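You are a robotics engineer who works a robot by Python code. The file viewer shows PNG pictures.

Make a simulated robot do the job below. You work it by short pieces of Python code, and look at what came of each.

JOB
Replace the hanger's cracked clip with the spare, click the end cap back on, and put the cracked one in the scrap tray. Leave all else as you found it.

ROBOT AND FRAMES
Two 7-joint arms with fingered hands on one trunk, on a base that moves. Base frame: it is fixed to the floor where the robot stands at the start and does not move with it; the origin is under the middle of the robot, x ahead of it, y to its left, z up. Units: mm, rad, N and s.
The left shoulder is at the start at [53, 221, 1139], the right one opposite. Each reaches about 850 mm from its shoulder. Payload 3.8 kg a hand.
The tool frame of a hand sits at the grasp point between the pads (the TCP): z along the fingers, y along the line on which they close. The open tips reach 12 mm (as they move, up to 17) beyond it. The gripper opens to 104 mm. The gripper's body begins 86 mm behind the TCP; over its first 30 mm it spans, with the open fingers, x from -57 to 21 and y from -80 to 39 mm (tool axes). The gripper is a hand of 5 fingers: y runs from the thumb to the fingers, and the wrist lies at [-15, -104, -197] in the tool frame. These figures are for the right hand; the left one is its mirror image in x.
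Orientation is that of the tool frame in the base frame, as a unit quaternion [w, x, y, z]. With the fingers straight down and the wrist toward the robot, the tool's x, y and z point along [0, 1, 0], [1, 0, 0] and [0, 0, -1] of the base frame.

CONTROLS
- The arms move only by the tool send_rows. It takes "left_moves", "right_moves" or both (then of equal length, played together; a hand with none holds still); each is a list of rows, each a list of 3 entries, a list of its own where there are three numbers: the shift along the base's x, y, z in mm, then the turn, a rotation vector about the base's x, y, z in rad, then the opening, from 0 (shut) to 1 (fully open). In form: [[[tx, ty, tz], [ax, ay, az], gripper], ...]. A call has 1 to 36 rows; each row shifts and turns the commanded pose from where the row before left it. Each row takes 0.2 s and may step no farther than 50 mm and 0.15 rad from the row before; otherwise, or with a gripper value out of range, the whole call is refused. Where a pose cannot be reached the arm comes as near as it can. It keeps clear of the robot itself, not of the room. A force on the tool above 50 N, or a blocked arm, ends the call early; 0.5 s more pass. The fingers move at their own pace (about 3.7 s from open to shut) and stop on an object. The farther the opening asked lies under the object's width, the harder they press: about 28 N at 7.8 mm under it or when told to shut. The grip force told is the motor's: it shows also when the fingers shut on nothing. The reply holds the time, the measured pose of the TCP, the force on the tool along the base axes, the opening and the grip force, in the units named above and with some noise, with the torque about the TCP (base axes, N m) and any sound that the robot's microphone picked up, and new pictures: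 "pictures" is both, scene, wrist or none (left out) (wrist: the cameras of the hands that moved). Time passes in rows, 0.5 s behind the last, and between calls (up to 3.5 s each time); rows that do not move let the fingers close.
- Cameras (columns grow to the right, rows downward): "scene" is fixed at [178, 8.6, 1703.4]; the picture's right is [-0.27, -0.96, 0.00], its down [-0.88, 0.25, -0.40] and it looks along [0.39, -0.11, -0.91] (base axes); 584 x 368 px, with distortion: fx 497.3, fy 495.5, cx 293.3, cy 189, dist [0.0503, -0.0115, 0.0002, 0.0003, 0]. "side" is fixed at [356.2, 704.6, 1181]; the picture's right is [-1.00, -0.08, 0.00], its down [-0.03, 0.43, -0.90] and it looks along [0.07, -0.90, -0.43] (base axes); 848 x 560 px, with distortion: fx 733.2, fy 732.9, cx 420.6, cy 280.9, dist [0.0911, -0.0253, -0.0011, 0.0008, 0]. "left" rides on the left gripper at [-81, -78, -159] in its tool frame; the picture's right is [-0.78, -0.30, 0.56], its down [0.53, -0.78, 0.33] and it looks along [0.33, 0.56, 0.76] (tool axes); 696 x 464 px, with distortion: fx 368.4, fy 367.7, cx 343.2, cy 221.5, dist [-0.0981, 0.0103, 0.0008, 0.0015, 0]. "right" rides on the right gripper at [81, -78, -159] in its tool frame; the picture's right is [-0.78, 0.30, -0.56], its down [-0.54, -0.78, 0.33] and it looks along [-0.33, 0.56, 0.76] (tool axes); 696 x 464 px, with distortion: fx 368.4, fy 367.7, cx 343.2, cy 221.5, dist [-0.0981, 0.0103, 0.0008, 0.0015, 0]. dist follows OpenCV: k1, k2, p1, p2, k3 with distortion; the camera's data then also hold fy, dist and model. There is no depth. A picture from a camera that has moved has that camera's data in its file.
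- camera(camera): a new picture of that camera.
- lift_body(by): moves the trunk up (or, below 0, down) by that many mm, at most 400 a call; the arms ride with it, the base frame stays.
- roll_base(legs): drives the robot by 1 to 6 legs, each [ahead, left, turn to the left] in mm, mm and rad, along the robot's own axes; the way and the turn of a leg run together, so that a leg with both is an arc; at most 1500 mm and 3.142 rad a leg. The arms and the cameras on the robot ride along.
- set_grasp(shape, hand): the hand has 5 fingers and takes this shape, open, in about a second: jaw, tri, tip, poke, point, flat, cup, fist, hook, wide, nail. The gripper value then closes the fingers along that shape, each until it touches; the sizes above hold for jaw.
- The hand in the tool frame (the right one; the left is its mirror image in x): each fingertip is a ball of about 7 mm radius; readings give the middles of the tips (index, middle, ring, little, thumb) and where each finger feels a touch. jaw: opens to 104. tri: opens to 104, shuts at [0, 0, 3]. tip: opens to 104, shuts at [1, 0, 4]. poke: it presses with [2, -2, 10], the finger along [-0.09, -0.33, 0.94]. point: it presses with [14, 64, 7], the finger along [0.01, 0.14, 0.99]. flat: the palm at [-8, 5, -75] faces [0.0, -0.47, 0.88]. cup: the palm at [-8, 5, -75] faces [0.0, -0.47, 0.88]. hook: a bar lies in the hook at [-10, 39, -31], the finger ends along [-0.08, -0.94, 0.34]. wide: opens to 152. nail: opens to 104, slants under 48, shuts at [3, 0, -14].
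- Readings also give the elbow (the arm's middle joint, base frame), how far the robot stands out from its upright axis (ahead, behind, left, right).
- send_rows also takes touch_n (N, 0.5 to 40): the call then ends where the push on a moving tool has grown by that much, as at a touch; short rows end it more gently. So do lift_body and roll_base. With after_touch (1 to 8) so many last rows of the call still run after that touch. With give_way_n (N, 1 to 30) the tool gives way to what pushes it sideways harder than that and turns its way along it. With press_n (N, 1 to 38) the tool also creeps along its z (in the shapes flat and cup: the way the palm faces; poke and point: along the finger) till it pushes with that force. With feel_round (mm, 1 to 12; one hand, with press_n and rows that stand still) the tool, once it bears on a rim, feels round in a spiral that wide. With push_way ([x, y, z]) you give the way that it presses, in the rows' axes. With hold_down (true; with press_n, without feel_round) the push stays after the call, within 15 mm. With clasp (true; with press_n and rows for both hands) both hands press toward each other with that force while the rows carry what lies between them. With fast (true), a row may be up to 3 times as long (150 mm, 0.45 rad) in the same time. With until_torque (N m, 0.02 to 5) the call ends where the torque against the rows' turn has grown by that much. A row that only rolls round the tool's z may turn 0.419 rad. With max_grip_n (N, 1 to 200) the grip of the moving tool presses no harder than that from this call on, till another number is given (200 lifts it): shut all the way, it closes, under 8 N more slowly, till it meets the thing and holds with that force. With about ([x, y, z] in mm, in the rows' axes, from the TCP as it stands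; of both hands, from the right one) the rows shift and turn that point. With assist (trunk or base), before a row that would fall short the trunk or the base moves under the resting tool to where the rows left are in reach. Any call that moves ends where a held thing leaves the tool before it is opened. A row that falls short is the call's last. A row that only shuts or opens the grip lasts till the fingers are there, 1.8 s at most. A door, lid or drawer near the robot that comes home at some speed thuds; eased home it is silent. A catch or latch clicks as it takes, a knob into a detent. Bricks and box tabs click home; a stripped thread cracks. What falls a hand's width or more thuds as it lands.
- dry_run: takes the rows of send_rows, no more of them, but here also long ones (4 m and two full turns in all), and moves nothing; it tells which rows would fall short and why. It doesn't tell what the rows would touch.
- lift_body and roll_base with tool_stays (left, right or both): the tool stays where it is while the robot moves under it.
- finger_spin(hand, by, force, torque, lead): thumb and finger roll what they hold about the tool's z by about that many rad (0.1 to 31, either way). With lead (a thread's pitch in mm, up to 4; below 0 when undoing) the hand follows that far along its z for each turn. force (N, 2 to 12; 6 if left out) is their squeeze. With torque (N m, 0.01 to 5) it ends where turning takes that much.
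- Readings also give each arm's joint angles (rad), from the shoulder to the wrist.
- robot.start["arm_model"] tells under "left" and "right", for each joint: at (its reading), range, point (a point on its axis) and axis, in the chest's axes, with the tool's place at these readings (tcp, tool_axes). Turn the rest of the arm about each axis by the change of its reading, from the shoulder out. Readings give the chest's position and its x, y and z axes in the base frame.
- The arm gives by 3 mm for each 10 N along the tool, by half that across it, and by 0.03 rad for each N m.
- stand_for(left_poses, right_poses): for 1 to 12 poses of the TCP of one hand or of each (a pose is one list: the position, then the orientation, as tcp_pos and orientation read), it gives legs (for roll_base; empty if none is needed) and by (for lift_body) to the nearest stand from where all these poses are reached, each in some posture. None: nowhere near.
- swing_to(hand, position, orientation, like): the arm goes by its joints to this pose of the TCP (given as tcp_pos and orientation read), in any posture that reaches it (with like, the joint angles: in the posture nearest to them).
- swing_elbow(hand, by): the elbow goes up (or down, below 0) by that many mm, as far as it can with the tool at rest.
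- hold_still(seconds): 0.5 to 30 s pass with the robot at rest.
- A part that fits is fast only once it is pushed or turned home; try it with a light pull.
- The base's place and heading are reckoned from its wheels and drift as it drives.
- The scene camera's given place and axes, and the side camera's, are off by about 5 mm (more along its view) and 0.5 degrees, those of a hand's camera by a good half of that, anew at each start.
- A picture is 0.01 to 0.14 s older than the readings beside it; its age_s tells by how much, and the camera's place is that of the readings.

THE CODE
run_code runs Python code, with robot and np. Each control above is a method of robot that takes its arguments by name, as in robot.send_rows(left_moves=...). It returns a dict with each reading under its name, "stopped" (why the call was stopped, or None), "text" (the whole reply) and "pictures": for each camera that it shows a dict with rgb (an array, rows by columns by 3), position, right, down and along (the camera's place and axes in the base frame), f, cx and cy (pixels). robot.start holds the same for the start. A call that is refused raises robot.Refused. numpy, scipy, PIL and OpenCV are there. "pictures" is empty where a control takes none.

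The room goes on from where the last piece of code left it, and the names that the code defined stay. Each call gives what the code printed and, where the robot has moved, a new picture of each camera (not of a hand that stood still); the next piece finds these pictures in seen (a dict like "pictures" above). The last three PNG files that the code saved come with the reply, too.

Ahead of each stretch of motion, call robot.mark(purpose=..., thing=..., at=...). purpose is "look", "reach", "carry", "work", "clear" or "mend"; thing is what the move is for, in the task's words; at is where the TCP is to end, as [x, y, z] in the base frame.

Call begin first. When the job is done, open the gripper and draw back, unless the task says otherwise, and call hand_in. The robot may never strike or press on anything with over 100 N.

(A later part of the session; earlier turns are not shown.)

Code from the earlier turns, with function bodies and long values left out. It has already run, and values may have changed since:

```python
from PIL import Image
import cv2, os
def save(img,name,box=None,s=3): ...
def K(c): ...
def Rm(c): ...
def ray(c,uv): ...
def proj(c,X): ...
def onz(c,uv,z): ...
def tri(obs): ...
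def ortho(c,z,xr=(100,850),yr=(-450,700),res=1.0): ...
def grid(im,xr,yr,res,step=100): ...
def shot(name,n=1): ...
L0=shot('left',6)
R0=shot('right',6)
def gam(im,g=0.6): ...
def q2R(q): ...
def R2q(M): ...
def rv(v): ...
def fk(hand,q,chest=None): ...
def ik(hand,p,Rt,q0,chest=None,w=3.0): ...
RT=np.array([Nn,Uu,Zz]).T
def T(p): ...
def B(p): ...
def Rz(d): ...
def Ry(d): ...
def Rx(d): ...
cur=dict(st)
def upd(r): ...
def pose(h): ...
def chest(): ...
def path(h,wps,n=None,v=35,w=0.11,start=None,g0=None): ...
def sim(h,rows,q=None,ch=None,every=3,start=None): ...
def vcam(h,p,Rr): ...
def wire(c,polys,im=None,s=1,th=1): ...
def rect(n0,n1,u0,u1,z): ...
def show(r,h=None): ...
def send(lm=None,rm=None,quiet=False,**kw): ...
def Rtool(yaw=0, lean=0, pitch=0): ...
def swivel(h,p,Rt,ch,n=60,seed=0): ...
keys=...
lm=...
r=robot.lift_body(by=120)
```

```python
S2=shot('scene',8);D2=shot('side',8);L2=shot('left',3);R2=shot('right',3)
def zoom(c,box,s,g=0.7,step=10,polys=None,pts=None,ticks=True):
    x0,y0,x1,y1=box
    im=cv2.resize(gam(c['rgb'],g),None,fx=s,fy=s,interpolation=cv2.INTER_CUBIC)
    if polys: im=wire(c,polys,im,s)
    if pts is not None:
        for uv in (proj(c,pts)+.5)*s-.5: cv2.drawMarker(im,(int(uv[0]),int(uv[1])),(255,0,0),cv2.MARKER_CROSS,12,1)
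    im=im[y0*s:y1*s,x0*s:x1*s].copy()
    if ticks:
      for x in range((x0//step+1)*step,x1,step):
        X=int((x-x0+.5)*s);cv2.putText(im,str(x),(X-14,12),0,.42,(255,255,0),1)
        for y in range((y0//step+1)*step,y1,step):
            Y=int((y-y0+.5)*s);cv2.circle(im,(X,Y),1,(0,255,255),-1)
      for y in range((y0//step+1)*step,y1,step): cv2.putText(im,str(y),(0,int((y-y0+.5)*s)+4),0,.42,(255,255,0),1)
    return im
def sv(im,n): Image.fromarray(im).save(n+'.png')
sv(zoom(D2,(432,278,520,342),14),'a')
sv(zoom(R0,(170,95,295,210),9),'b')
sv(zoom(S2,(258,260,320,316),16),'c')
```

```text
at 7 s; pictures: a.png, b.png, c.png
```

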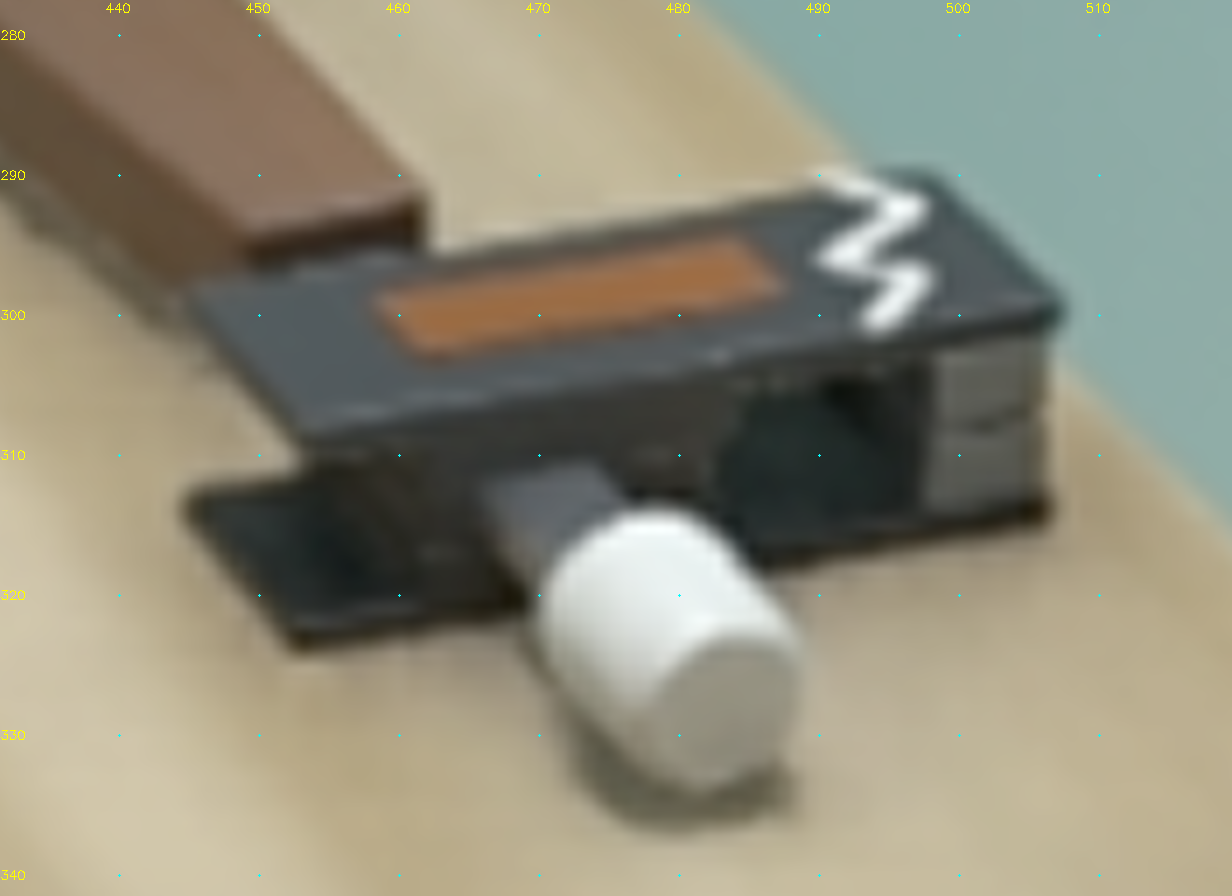

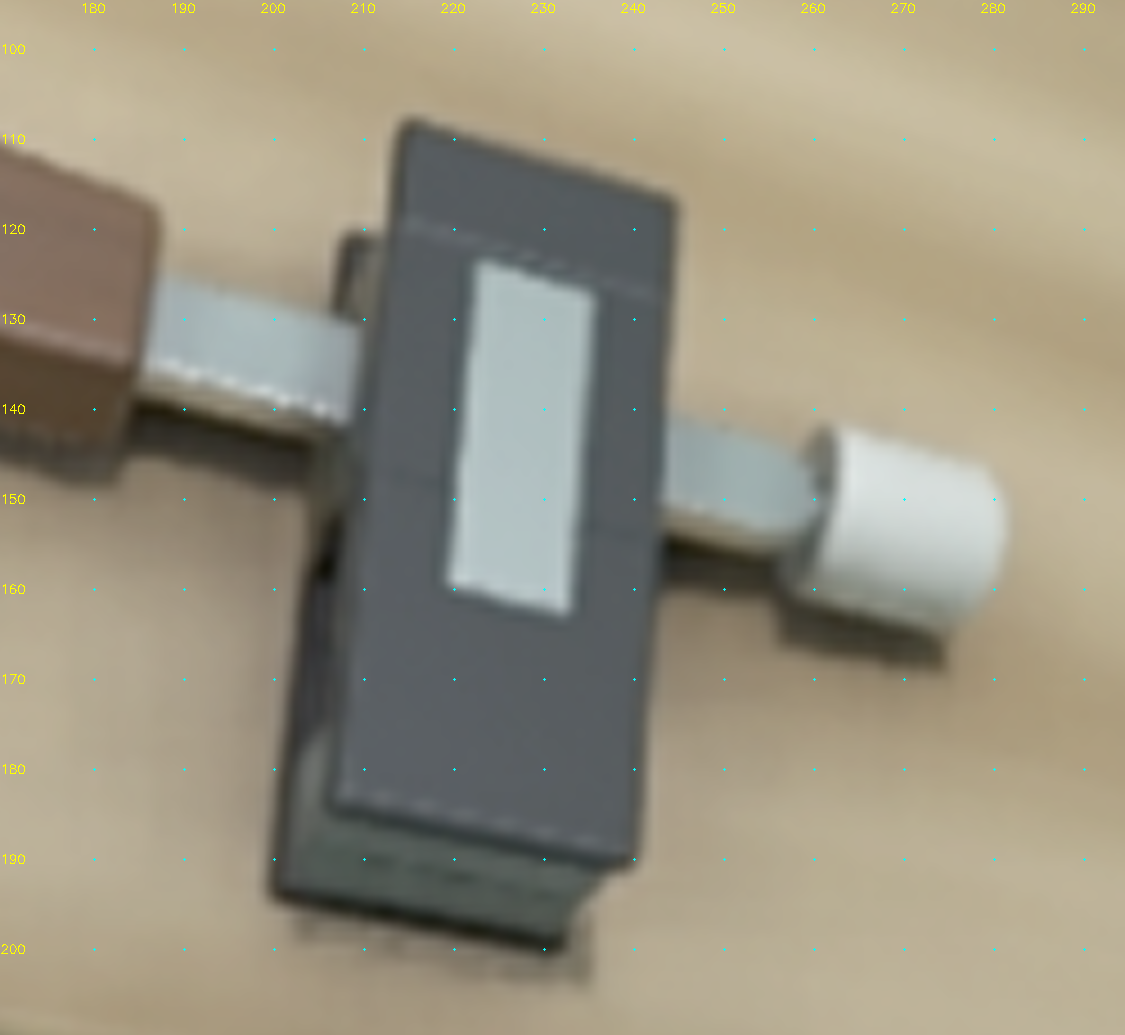

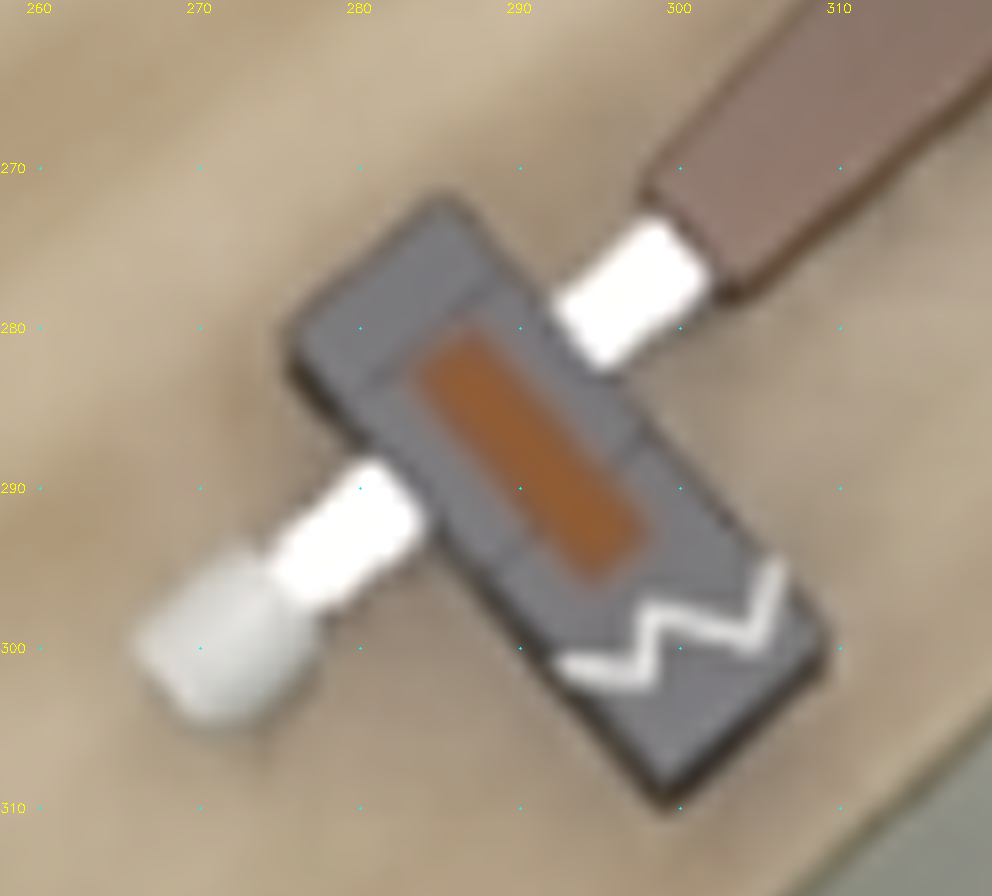

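```python
def box(c,ax,hs):
    c=np.array(c,float);ax=np.array(ax);V=lambda a,b,d:c+ax@(np.array([a,b,d])*hs)
    return [V(-1,-1,-1),V(1,-1,-1),V(1,1,-1),V(-1,1,-1),V(-1,-1,-1),V(-1,-1,1),V(1,-1,1),V(1,-1,-1),V(1,-1,1),V(1,1,1),V(1,1,-1),V(1,1,1),V(-1,1,1),V(-1,1,-1),V(-1,1,1),V(-1,-1,1)]
polys=[(box(B([535,321,796]),RT@Rz(113),np.array([35,13,11])),(255,0,0)),(box(B([445,336,888]),RT,np.array([19,19,103])),(0,0,255)),(B([[602,20,785],[602,425,785],[690,425,1070]]),(255,255,0))]
pI=B([490,110,1120]);RI=Rtool(50,0,5)
pH=B([325,-360,880]);RH=Rtool(0,-5)
polyh=[(box(B([315,-192,796]),RT,np.array([35,13,11])),(255,0,0)),(box(B([323,-148,796]),RT,np.array([8,9,8])),(0,0,255)),(box(B([330,-321,796]),RT,np.array([13,105,7])),(255,255,0))]
sv(np.hstack([wire(vcam('left',pI,RI),polys),wire(vcam('right',B([325,-360,800]),RH),polyh)]),'a')
print('I');swivel('left',pI,RI,chest(),50)
print('cap hover');swivel('left',B([323,-140,870]),Rtool(0,15),chest(),50)
print('hold hover');swivel('right',pH,RH,chest(),80)
print('hold');swivel('right',B([325,-360,800]),RH,chest(),80)
```

```text
I
   [ 0.53 -0.35  0.05  2.2   1.89  1.99 -2.72] [ 212.   36. 1037.] m0.02
   [ 2.11  1.08 -1.97  2.2   1.25 -1.99  2.28] [ 348.  351. 1333.] m0.02
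   [-0.77  2.15  0.88  2.2   1.35 -1.85  2.32] [ 337.  343. 1375.] m0.16
   [-0.56  2.28  0.64  2.2   1.46 -1.69  2.35] [ 321.  326. 1421.] m0.28
   [-0.42  2.44  0.47  2.2   1.57 -1.52  2.36] [ 301.  300. 1461.] m0.13
cap hover
   [-0.13  0.13 -0.73  2.13 -0.52 -1.43  1.2 ] [ 94. 219. 974.] m0.39
   [-0.47 -0.35 -0.5   2.13 -0.75 -1.11  0.76] [ -35.  132. 1018.] m0.05
   [ 0.73  0.56 -1.49  2.13  0.04 -1.63  1.99] [ 320.  239. 1064.] m0.38
   [ 1.19  0.51 -1.9   2.13 -2.84  1.57 -0.8 ] [ 380.  199. 1146.] m0.02
   [ 1.61  0.29 -2.27  2.13 -2.59  1.4  -0.42] [ 397.  127. 1246.] m0.27
hold hover
   [ 0.04  0.04  0.1   1.97  0.41 -1.43 -0.43] [ -52. -237.  974.] m0.44
   [ 0.13  0.72 -0.34  1.97  0.74 -1.09  0.11] [-107. -399. 1043.] m0.55
   [ 0.31  0.96 -0.62  1.97  0.82 -0.92  0.31] [-103. -448. 1096.] m0.55
   [ 0.53  1.08 -0.91  1.97  0.85 -0.81  0.44] [ -93. -472. 1134.] m0.55
   [ 0.88  1.15 -1.32  1.96 -2.28  0.69 -2.55] [ -78. -490. 1175.] m0.45
   [ 1.46  1.14 -1.98  1.96 -2.31  0.53 -2.31] [ -48. -501. 1231.] m0.55
   [ 1.74  1.05 -2.32  1.96 -2.39  0.43 -2.09] [ -24. -500. 1267.] m0.25
   [-1.13  2.3   0.46  1.97 -2.75  0.29 -1.52] [  21. -483. 1321.] m0.02
   [-1.02  2.55  0.24  1.97 -0.24 -0.27  2.47] [  68. -450. 1361.] m0.02
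hold
   [-0.01  0.04  0.09  1.77  0.43 -1.2  -0.53] [ -65. -230.  973.] m0.44
   [ 0.07  0.61 -0.36  1.77  0.68 -0.92 -0.02] [-107. -370. 1021.] m0.74
   [ 0.21  0.81 -0.61  1.77  0.73 -0.79  0.18] [-102. -416. 1058.] m0.74
   [ 0.44  0.96 -0.95  1.77  0.75 -0.66  0.39] [ -86. -453. 1100.] m0.74
   [ 0.76  1.04 -1.35  1.77 -2.41  0.55 -2.53] [ -63. -476. 1140.] m0.45
   [ 1.17  1.03 -1.85  1.77 -2.51  0.43 -2.22] [ -31. -489. 1184.] m0.35
   [ 1.52  0.92 -2.3   1.77  0.37 -0.33  1.4 ] [   9. -490. 1228.] m0.27
at 7 s; pictures: a.png
```

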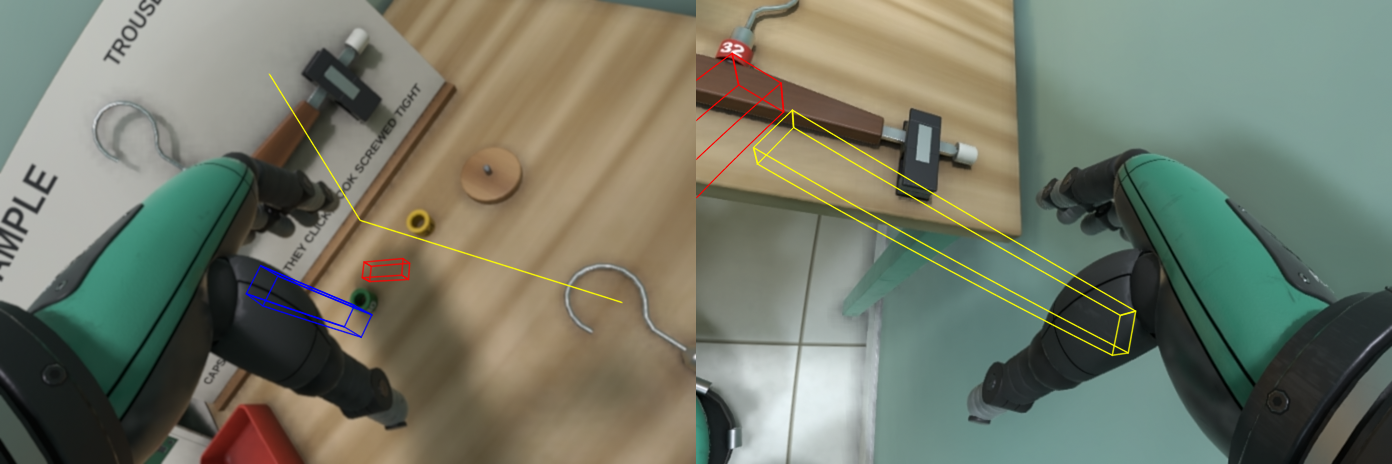

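```python
def jsim(h,q1,q0=None,n=11):
    q0=np.array(cur[h+'_joint angles'] if q0 is None else q0)
    for t in np.linspace(0,1,n):
        p,Rr,pts=fk(h,q0+(q1-q0)*t,chest());cam=p+Rr@np.array([86 if h=='right' else -86,-86,-170])
        print('%.1f'%t,'elb',T(pts[3]).round(),'wr',T(pts[5]).round(),'tcp',T(p).round(),'cam',T(cam).round())
pH=B([322,-362,880]);RH=Rtool(0,-13)
qH,e=ik('right',pH,RH,np.array([0.1,0.6,-0.3,1.97,0.7,-1.1,0.1]),chest());print(qH,e);jsim('right',qH)
pI=B([540,90,1070]);RI=Rtool(48,0,10)
lm=path('left',[(pI,RI,0.8)]);qI=sim('left',lm);print(robot.dry_run(left_moves=lm)['text'])
pC=B([325,-135,865]);RC=Rtool(0,12)
qC,e=ik('left',pC,RC,np.array([0.73,0.56,-1.49,2.13,0.04,-1.63,1.99]),chest());print(qC,e);jsim('left',qC,qI)
sv(np.hstack([wire(vcam('left',pI,RI),polys),wire(vcam('right',B([325,-360,800]),RH),polyh)]),'a')
```

```text
[ 0.09  0.65 -0.22  1.9   0.9  -1.12 -0.01] 0.0001833401060504418
0.0 elb [-175. -465. 1372.] wr [ 112. -450. 1212.] tcp [ -61. -398. 1081.] cam [ 109. -346. 1190.]
0.1 elb [-175. -477. 1336.] wr [ 124. -452. 1200.] tcp [ -28. -403. 1043.] cam [ 119. -347. 1180.]
0.2 elb [-173. -485. 1298.] wr [ 135. -453. 1188.] tcp [   8. -405. 1010.] cam [ 130. -348. 1170.]
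0.3 elb [-170. -488. 1260.] wr [ 146. -453. 1175.] tcp [  48. -403.  980.] cam [ 141. -348. 1159.]
0.4 elb [-165. -486. 1222.] wr [ 157. -453. 1161.] tcp [  89. -399.  955.] cam [ 153. -348. 1147.]
0.5 elb [-159. -480. 1185.] wr [ 167. -451. 1147.] tcp [ 132. -394.  934.] cam [ 165. -346. 1135.]
0.6 elb [-151. -469. 1149.] wr [ 178. -449. 1133.] tcp [ 174. -388.  918.] cam [ 178. -343. 1122.]
0.7 elb [-142. -454. 1116.] wr [ 188. -445. 1118.] tcp [ 214. -381.  905.] cam [ 192. -339. 1108.]
0.8 elb [-131. -434. 1084.] wr [ 198. -439. 1102.] tcp [ 253. -375.  895.] cam [ 206. -333. 1094.]
0.9 elb [-120. -411. 1056.] wr [ 208. -431. 1085.] tcp [ 289. -369.  887.] cam [ 221. -326. 1080.]
1.0 elb [-108. -385. 1032.] wr [ 218. -421. 1069.] tcp [ 322. -362.  880.] cam [ 236. -316. 1065.]
0 e0.0 [ 0.92 -0.12  0.04  1.87 -1.79 -1.85  0.41] elb [ 317.   58. 1103.] wr [ 464.   13. 1394.] tcp [ 517.  209. 1299.]
3 e0.0 [ 0.75 -0.24  0.04  1.97 -1.63 -1.86  0.47] elb [ 272.   41. 1070.] wr [ 447.    1. 1346.] tcp [ 525.  167. 1219.]
6 e0.0 [ 0.57 -0.36  0.06  2.02 -1.4  -1.81  0.55] elb [ 219.   31. 1044.] wr [ 437.   -4. 1288.] tcp [ 534.  121. 1130.]
9 e0.0 [ 0.46 -0.38  0.08  2.03 -1.2  -1.75  0.61] elb [ 192.   37. 1029.] wr [ 437.   -2. 1246.] tcp [ 540.   90. 1070.]
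every row is in reach
left fingertips at the last pose, as now bent (base frame): [[475.0, 361.0, 1079.0], [459.0, 367.0, 1078.0], [443.0, 372.0, 1082.0], [427.0, 371.0, 1100.0], [435.0, 253.0, 1060.0]]
[ 0.74  0.55 -1.49  2.11  0.07 -1.66  1.97] 3.090732679289842e-05
0.0 elb [ 192.   37. 1029.] wr [ 437.   -2. 1246.] tcp [ 540.   90. 1070.] cam [ 527.  -52. 1222.]
0.1 elb [ 210.   52. 1026.] wr [ 417.  -30. 1269.] tcp [ 561.   39. 1113.] cam [ 504.  -91. 1267.]
0.2 elb [ 227.   68. 1025.] wr [ 392.  -57. 1281.] tcp [ 566.  -18. 1146.] cam [ 470. -128. 1295.]
0.3 elb [ 243.   85. 1025.] wr [ 364.  -83. 1281.] tcp [ 555.  -75. 1165.] cam [ 430. -163. 1307.]
0.4 elb [ 258.  104. 1027.] wr [ 336. -105. 1270.] tcp [ 532. -129. 1165.] cam [ 387. -192. 1302.]
0.5 elb [ 272.  123. 1029.] wr [ 309. -121. 1248.] tcp [ 501. -173. 1146.] cam [ 347. -214. 1282.]
0.6 elb [ 285.  143. 1033.] wr [ 284. -130. 1218.] tcp [ 465. -204. 1109.] cam [ 312. -227. 1250.]
0.7 elb [ 296.  165. 1039.] wr [ 263. -131. 1181.] tcp [ 428. -218. 1057.] cam [ 283. -232. 1207.]
0.8 elb [ 306.  187. 1046.] wr [ 245. -123. 1140.] tcp [ 391. -211.  995.] cam [ 262. -226. 1158.]
0.9 elb [ 314.  210. 1054.] wr [ 231. -106. 1097.] tcp [ 357. -183.  929.] cam [ 247. -210. 1105.]
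1.0 elb [ 321.  234. 1064.] wr [ 221.  -79. 1055.] tcp [ 325. -135.  865.] cam [ 239. -184. 1049.]
at 7 s; pictures: scene, side, a.png
```

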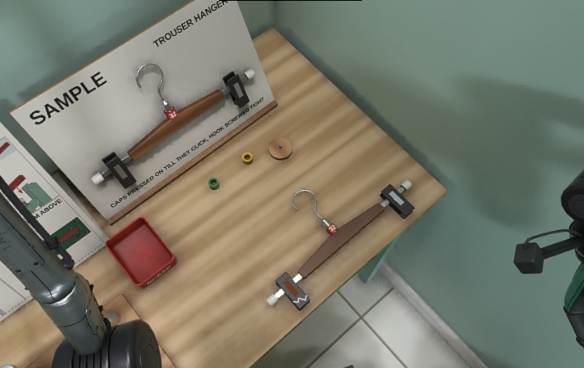

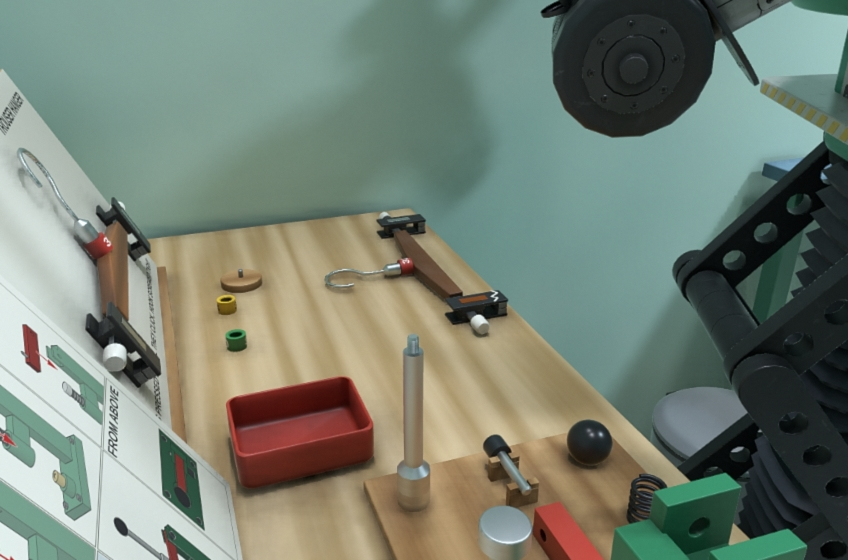

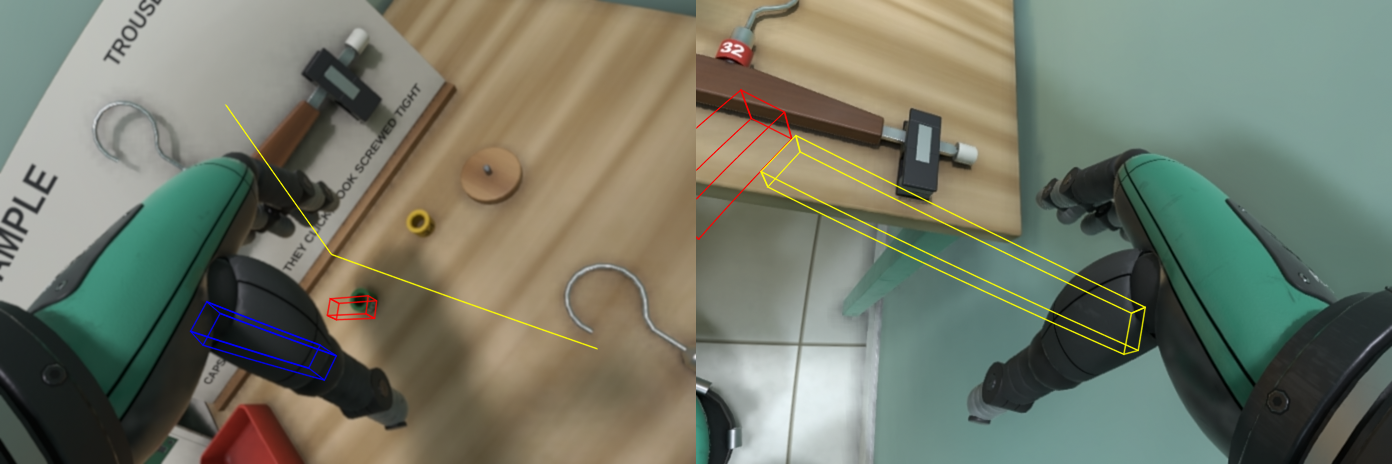

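```python
pH=B([322,-350,885]);RH=Rtool(0,-13)
qH,e=ik('right',pH,RH,np.array([0.1,0.6,-0.3,1.97,0.7,-1.1,0.1]),chest())
robot.mark(purpose='reach',thing='the hanger',at=pH.tolist())
r=robot.swing_to(hand='right',position=pH.tolist(),orientation=R2q(RH),like=qH.tolist());show(r,'right')
pI=B([540,110,1080]);RI=Rtool(60,0,10)
lm=path('left',[(pI,RI,1.0)])
d=robot.dry_run(left_moves=lm)['text'];print(d)
if d.startswith('every'):
    robot.mark(purpose='reach',thing='the end cap',at=pC.tolist())
    r=send(lm)
```

```text
stopped: None t 9.6
  right_tcp_pos [438.9, -181.5, 883.8]
  right_orientation [-0.094, 0.536, 0.837, 0.064]
  right_contact_force [-0.2, 0.6, 0.1]
  right_wrist_torque [0.03, 0.03, -0.03]
  right_opening 103.9
  right_grasp_force 0.0
  right_shape jaw
  right_fingertips [[5.9, 58.6, 2.8], [-10.7, 59.2, 4.2], [-27.9, 59.2, -0.2], [-42.6, 56.2, -19.5], [0.4, -59.1, 1.4]]
  right_joint angles [0.089, 0.658, -0.234, 1.939, 0.883, -1.119, 0.026]
  right_elbow [61.8, -392.1, 1031.8]
  trunk travel left (down, up) [-337.0, 119.0]
  robot x, y, heading [3.2, 1.0, -0.005]
  stands out [520.0, 371.0, 469.0, 471.0]
  chest position [-18.6, -0.9, 1266.7]
  chest axes [[0.9992, 0.0, -0.0391], [0.0, 1.0, 0.0001], [0.0391, -0.0001, 0.9992]]
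every row is in reach
left fingertips at the last pose, as now bent (base frame): [[456.0, 382.0, 1087.0], [439.0, 385.0, 1086.0], [422.0, 387.0, 1090.0], [406.0, 382.0, 1108.0], [439.0, 268.0, 1067.0]]
stopped: None t 12.1
  left_tcp_pos [444.0, 324.3, 1079.7]
  left_orientation [0.003, 0.044, 0.995, 0.087]
  left_contact_force [-0.7, -1.1, -0.8]
  left_wrist_torque [0.0, 0.02, -0.03]
  left_opening 103.6
  left_grasp_force 0.0
  left_shape jaw
  left_fingertips [[-5.8, 58.1, 2.8], [10.7, 59.0, 3.8], [28.2, 60.0, 0.0], [43.1, 56.9, -18.6], [-0.1, -58.9, 2.4]]
  left_joint angles [0.529, -0.169, 0.005, 1.953, -1.154, -2.012, 0.78]
  left_elbow [182.3, 172.7, 1025.2]
  left joints allow a turn about the tool's z of [1.745, -0.349]
  trunk travel left (down, up) [-337.0, 119.0]
  robot x, y, heading [3.2, 1.0, -0.005]
  stands out [520.0, 371.0, 398.0, 471.0]
  chest position [-18.6, -0.9, 1266.7]
  chest axes [[0.9992, 0.0, -0.0392], [0.0, 1.0, 0.0001], [0.0392, -0.0001, 0.9992]]
at 12 s; pictures: scene, right, left, side
```

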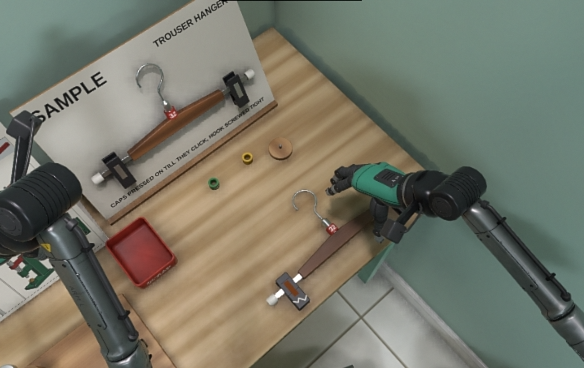

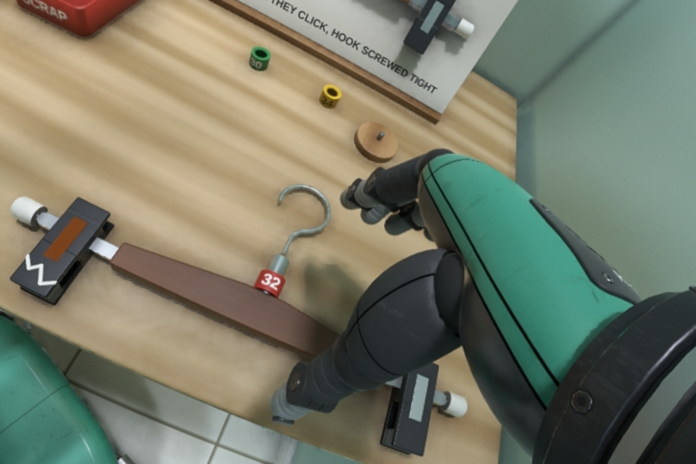

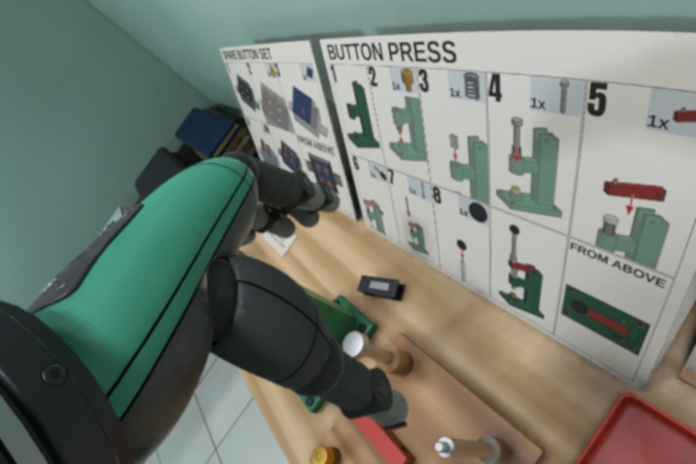

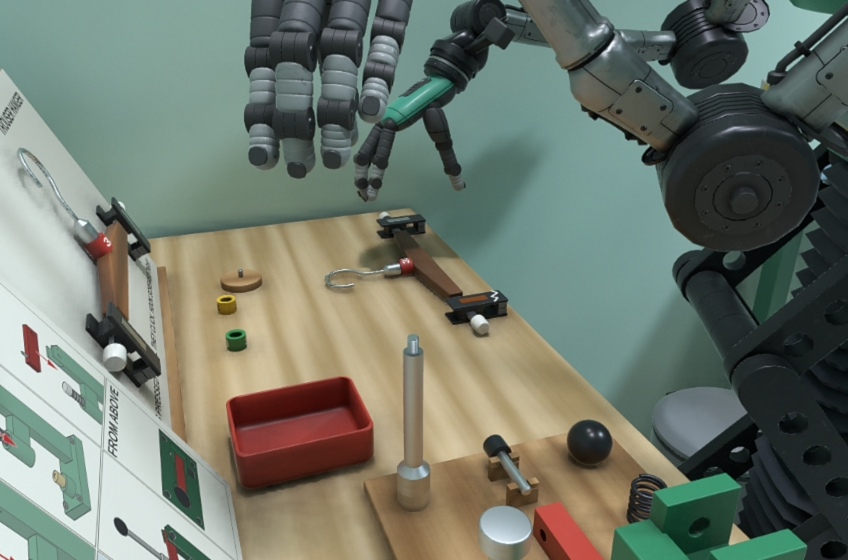

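```python
S3=shot('scene',6);D3=shot('side',6);L3=shot('left',8);R3=shot('right',8)
POSE3={h:pose(h) for h in('left','right')}
sv(zoom(L3,(325,255,425,345),11),'a')
sv(zoom(R3,(0,185,135,310),8),'b')
sv(zoom(R3,(370,355,480,464),9),'c')
```

```text
at 12 s; pictures: a.png, b.png, c.png
```

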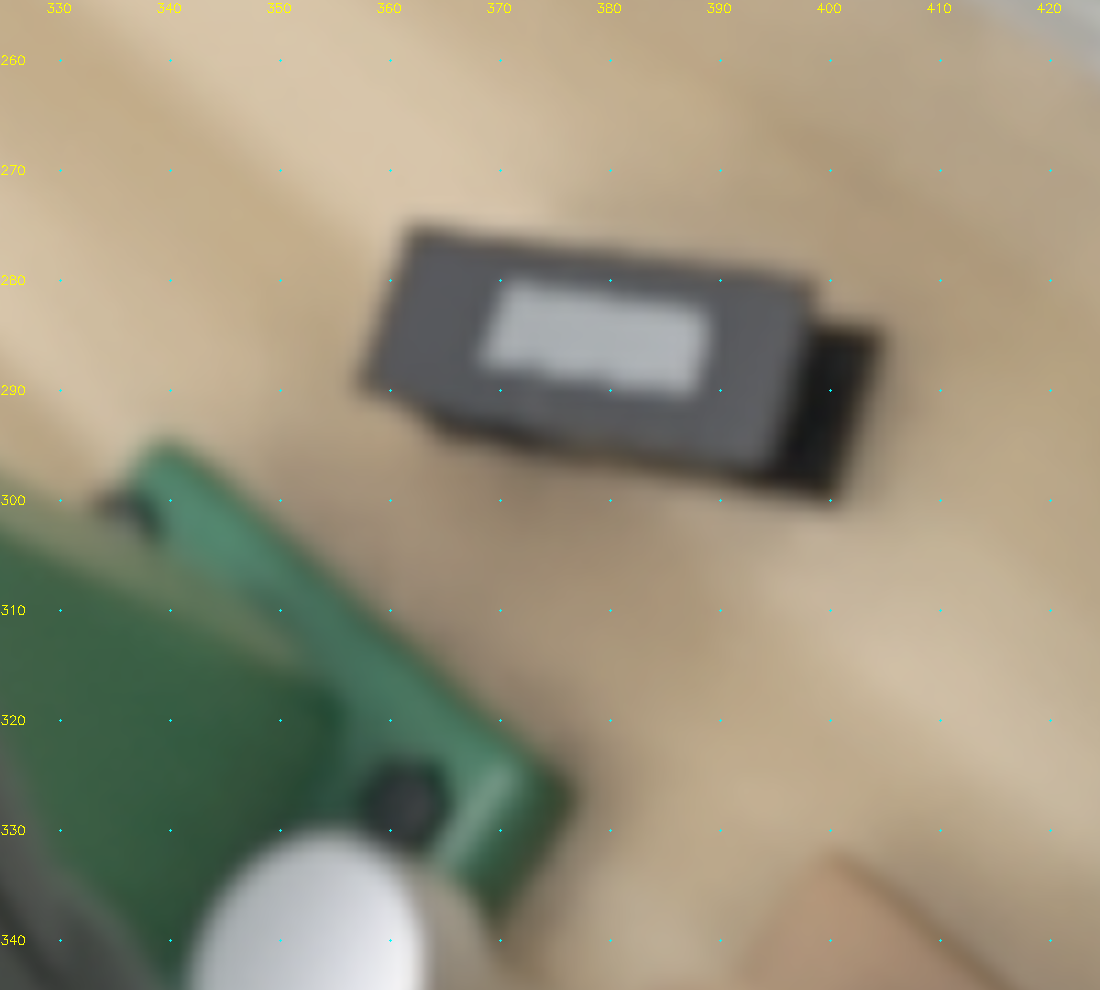

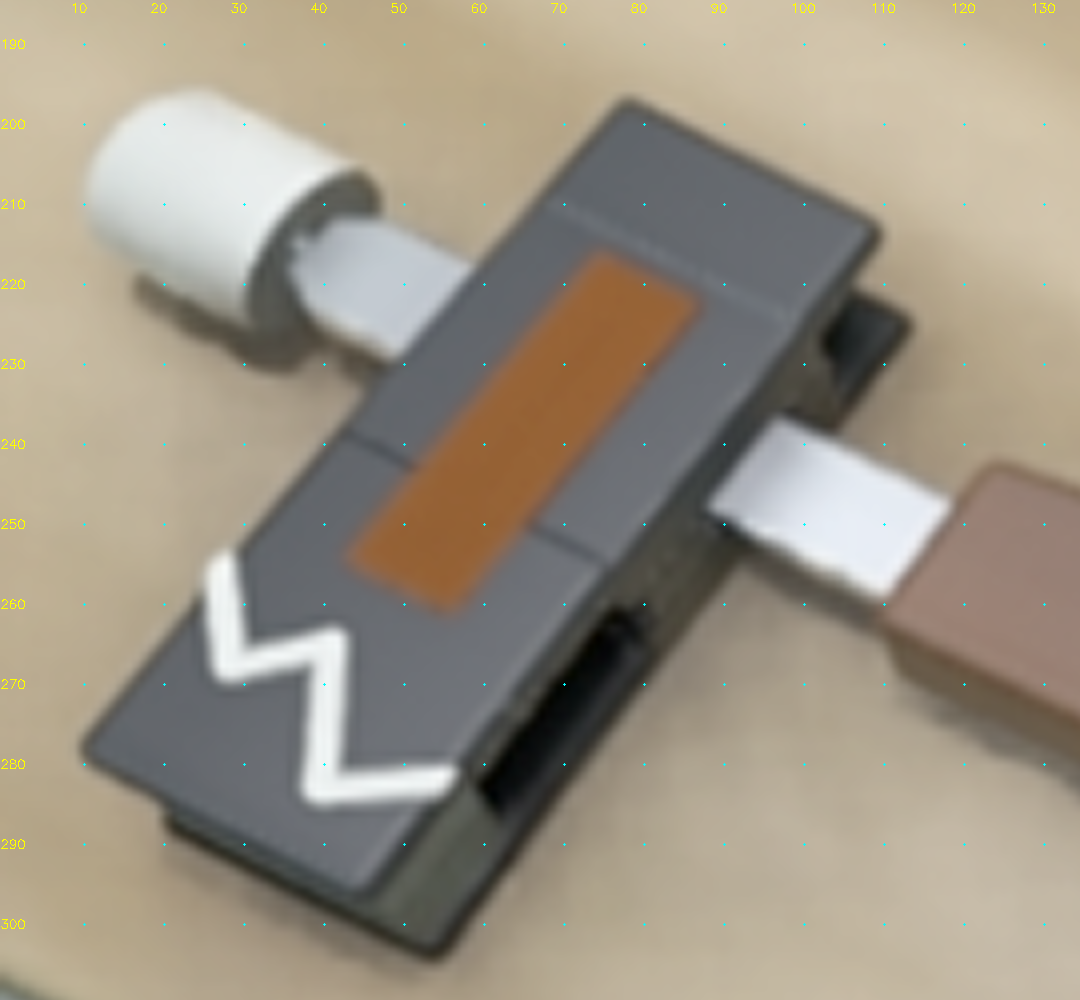

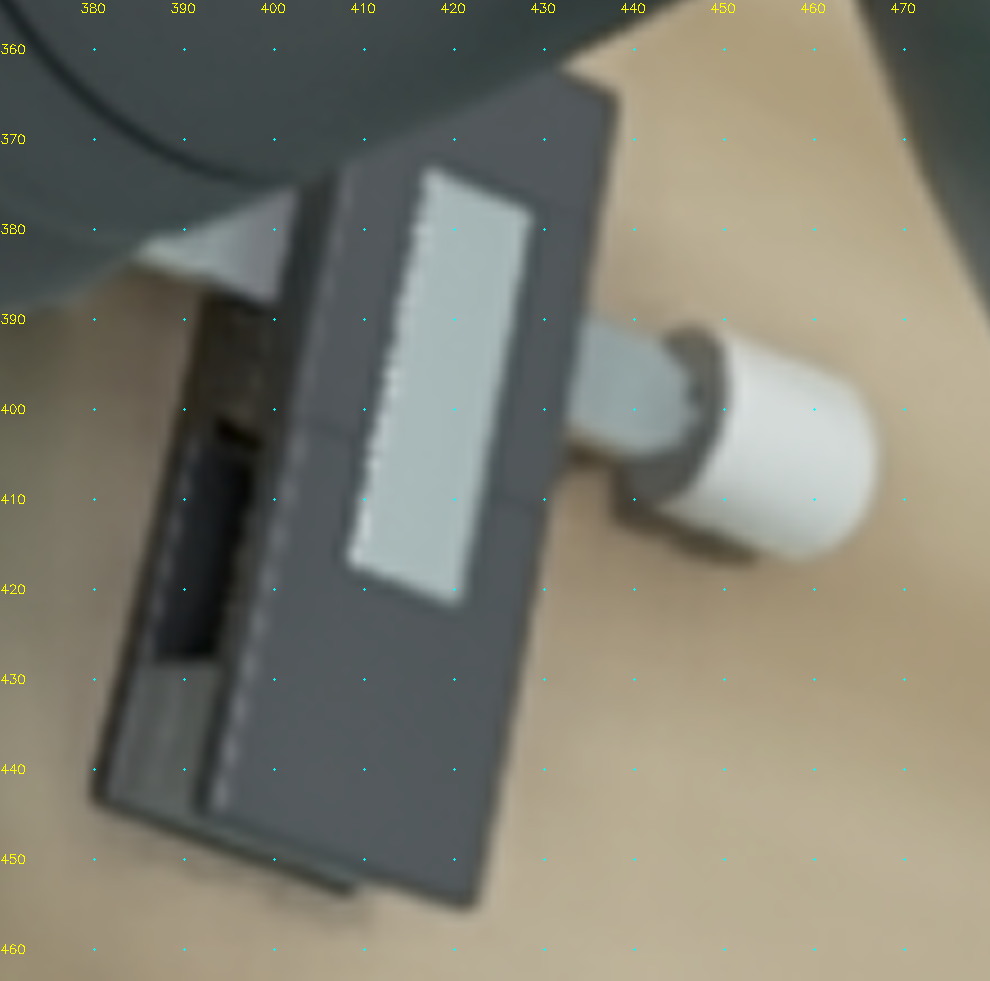

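```python
sv(zoom(R3,(235,35,445,305),4),'a')
sv(zoom(S2,(195,125,455,245),6),'b')
sv(zoom(D2,(205,200,435,360),6),'c')
```

```text
at 12 s; pictures: a.png, b.png, c.png
```

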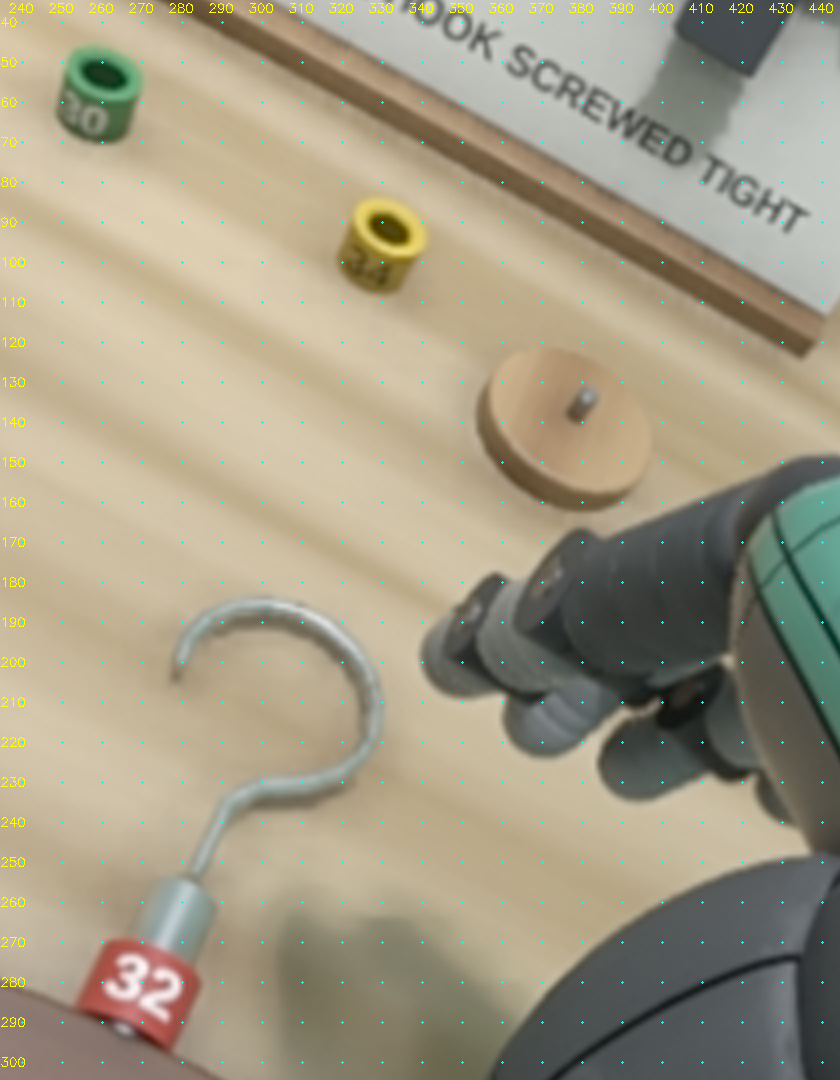

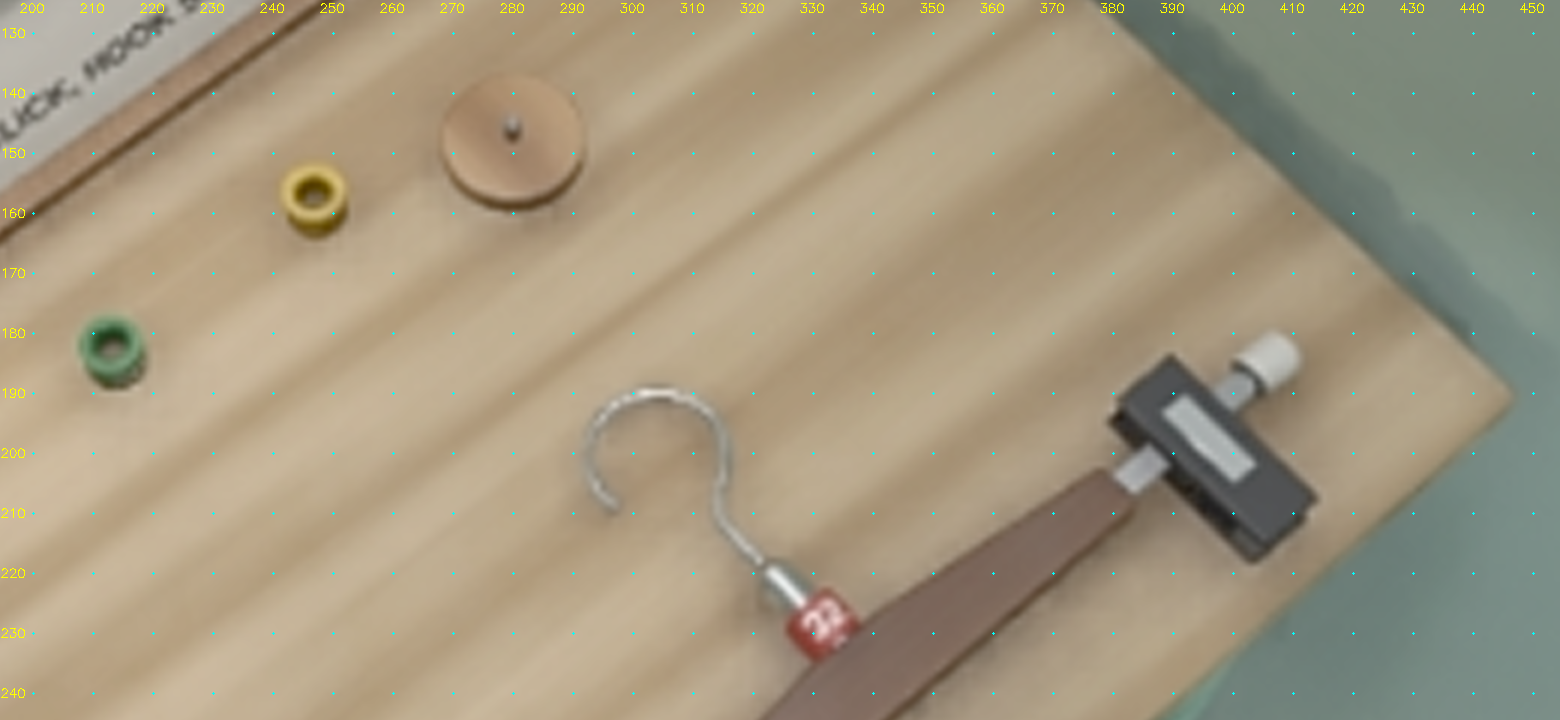

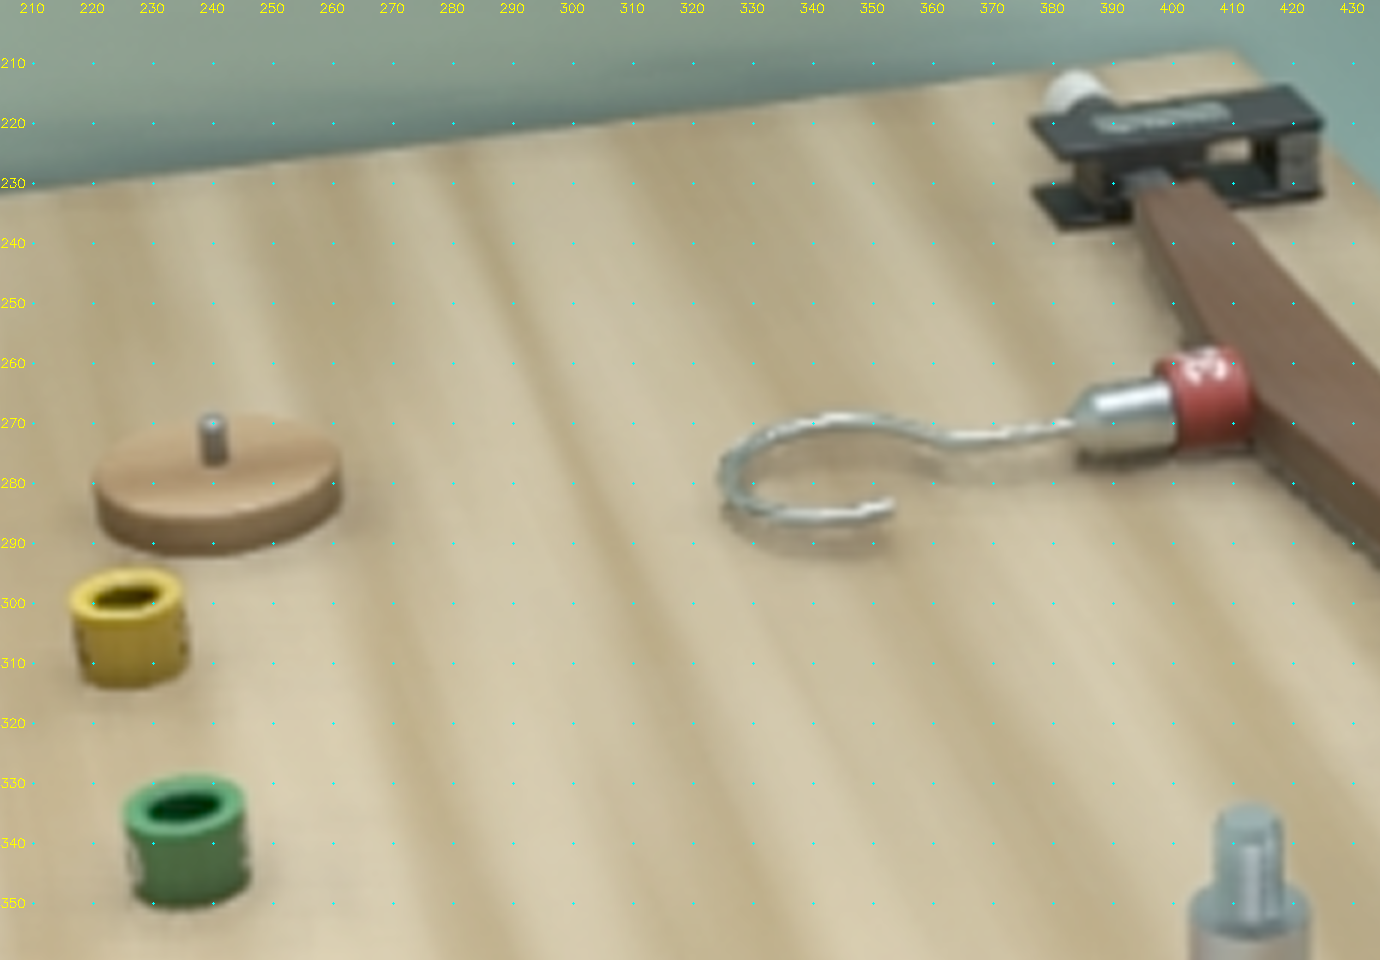

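```python
pC=B([322,-140,862]);RC=Rtool(0,12)
lm=path('left',[(B([450,-40,1000]),Rtool(28,6,5),0.7),(pC,RC,0.45)])
print(robot.dry_run(left_moves=lm)['text']);sim('left',lm)
lm2=lm+[[B([0,0,-65]).tolist(),[0,0,0],0.4],[B([0,60,0]).tolist(),[0,0,0],0.4],[B([-10,-115,0]).tolist(),[0,0,0],0.4]]
print(robot.dry_run(left_moves=lm2)['text'])
sv(zoom(L0,(290,130,610,440),4,step=20),'a')
sv(zoom(L3,(330,320,696,464),4,step=20),'b')
p,Rr=pose('left');tl=p+np.array(cur['left_fingertips'])@Rr.T
p,Rr=pose('right');tr=p+np.array(cur['right_fingertips'])@Rr.T
sv(zoom(D3,(235,70,485,215),6,pts=np.r_[tl,tr]),'c')
```

```text
every row is in reach
left fingertips at the last pose, as now bent (base frame): [[407.0, 27.0, 860.0], [401.0, 42.0, 856.0], [395.0, 58.0, 856.0], [384.0, 74.0, 871.0], [298.0, -16.0, 860.0]]
0 e0.0 [ 0.51 -0.21 -0.    1.97 -1.16 -1.99  0.77] elb [ 227.   72. 1024.] wr [ 449.   -9. 1253.] tcp [ 534.   99. 1076.]
3 e0.0 [ 0.31 -0.29 -0.18  2.09 -1.07 -1.91  0.79] elb [ 166.   68. 1005.] wr [ 383.  -46. 1225.] tcp [ 493.   24. 1042.]
6 e0.0 [ 0.07 -0.29 -0.37  2.16 -0.92 -1.75  0.84] elb [105.  91. 990.] wr [ 321.  -69. 1180.] tcp [445. -47. 994.]
9 e0.0 [-0.13 -0.23 -0.51  2.15 -0.8  -1.57  0.91] elb [ 58. 127. 984.] wr [ 270.  -84. 1123.] tcp [ 388. -102.  934.]
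12 e0.0 [-0.28 -0.13 -0.61  2.1  -0.7  -1.35  0.97] elb [ 29. 170. 984.] wr [ 223.  -85. 1060.] tcp [ 330. -136.  871.]
13 e0.0 [-0.29 -0.11 -0.61  2.09 -0.68 -1.31  0.98] elb [ 27. 176. 985.] wr [ 218.  -84. 1052.] tcp [ 322. -140.  862.]
every row is in reach
left fingertips at the last pose, as now bent (base frame): [[421.0, -28.0, 795.0], [415.0, -12.0, 791.0], [408.0, 4.0, 791.0], [398.0, 20.0, 806.0], [312.0, -71.0, 795.0]]
at 12 s; pictures: scene, side, a.png, b.png, c.png
```

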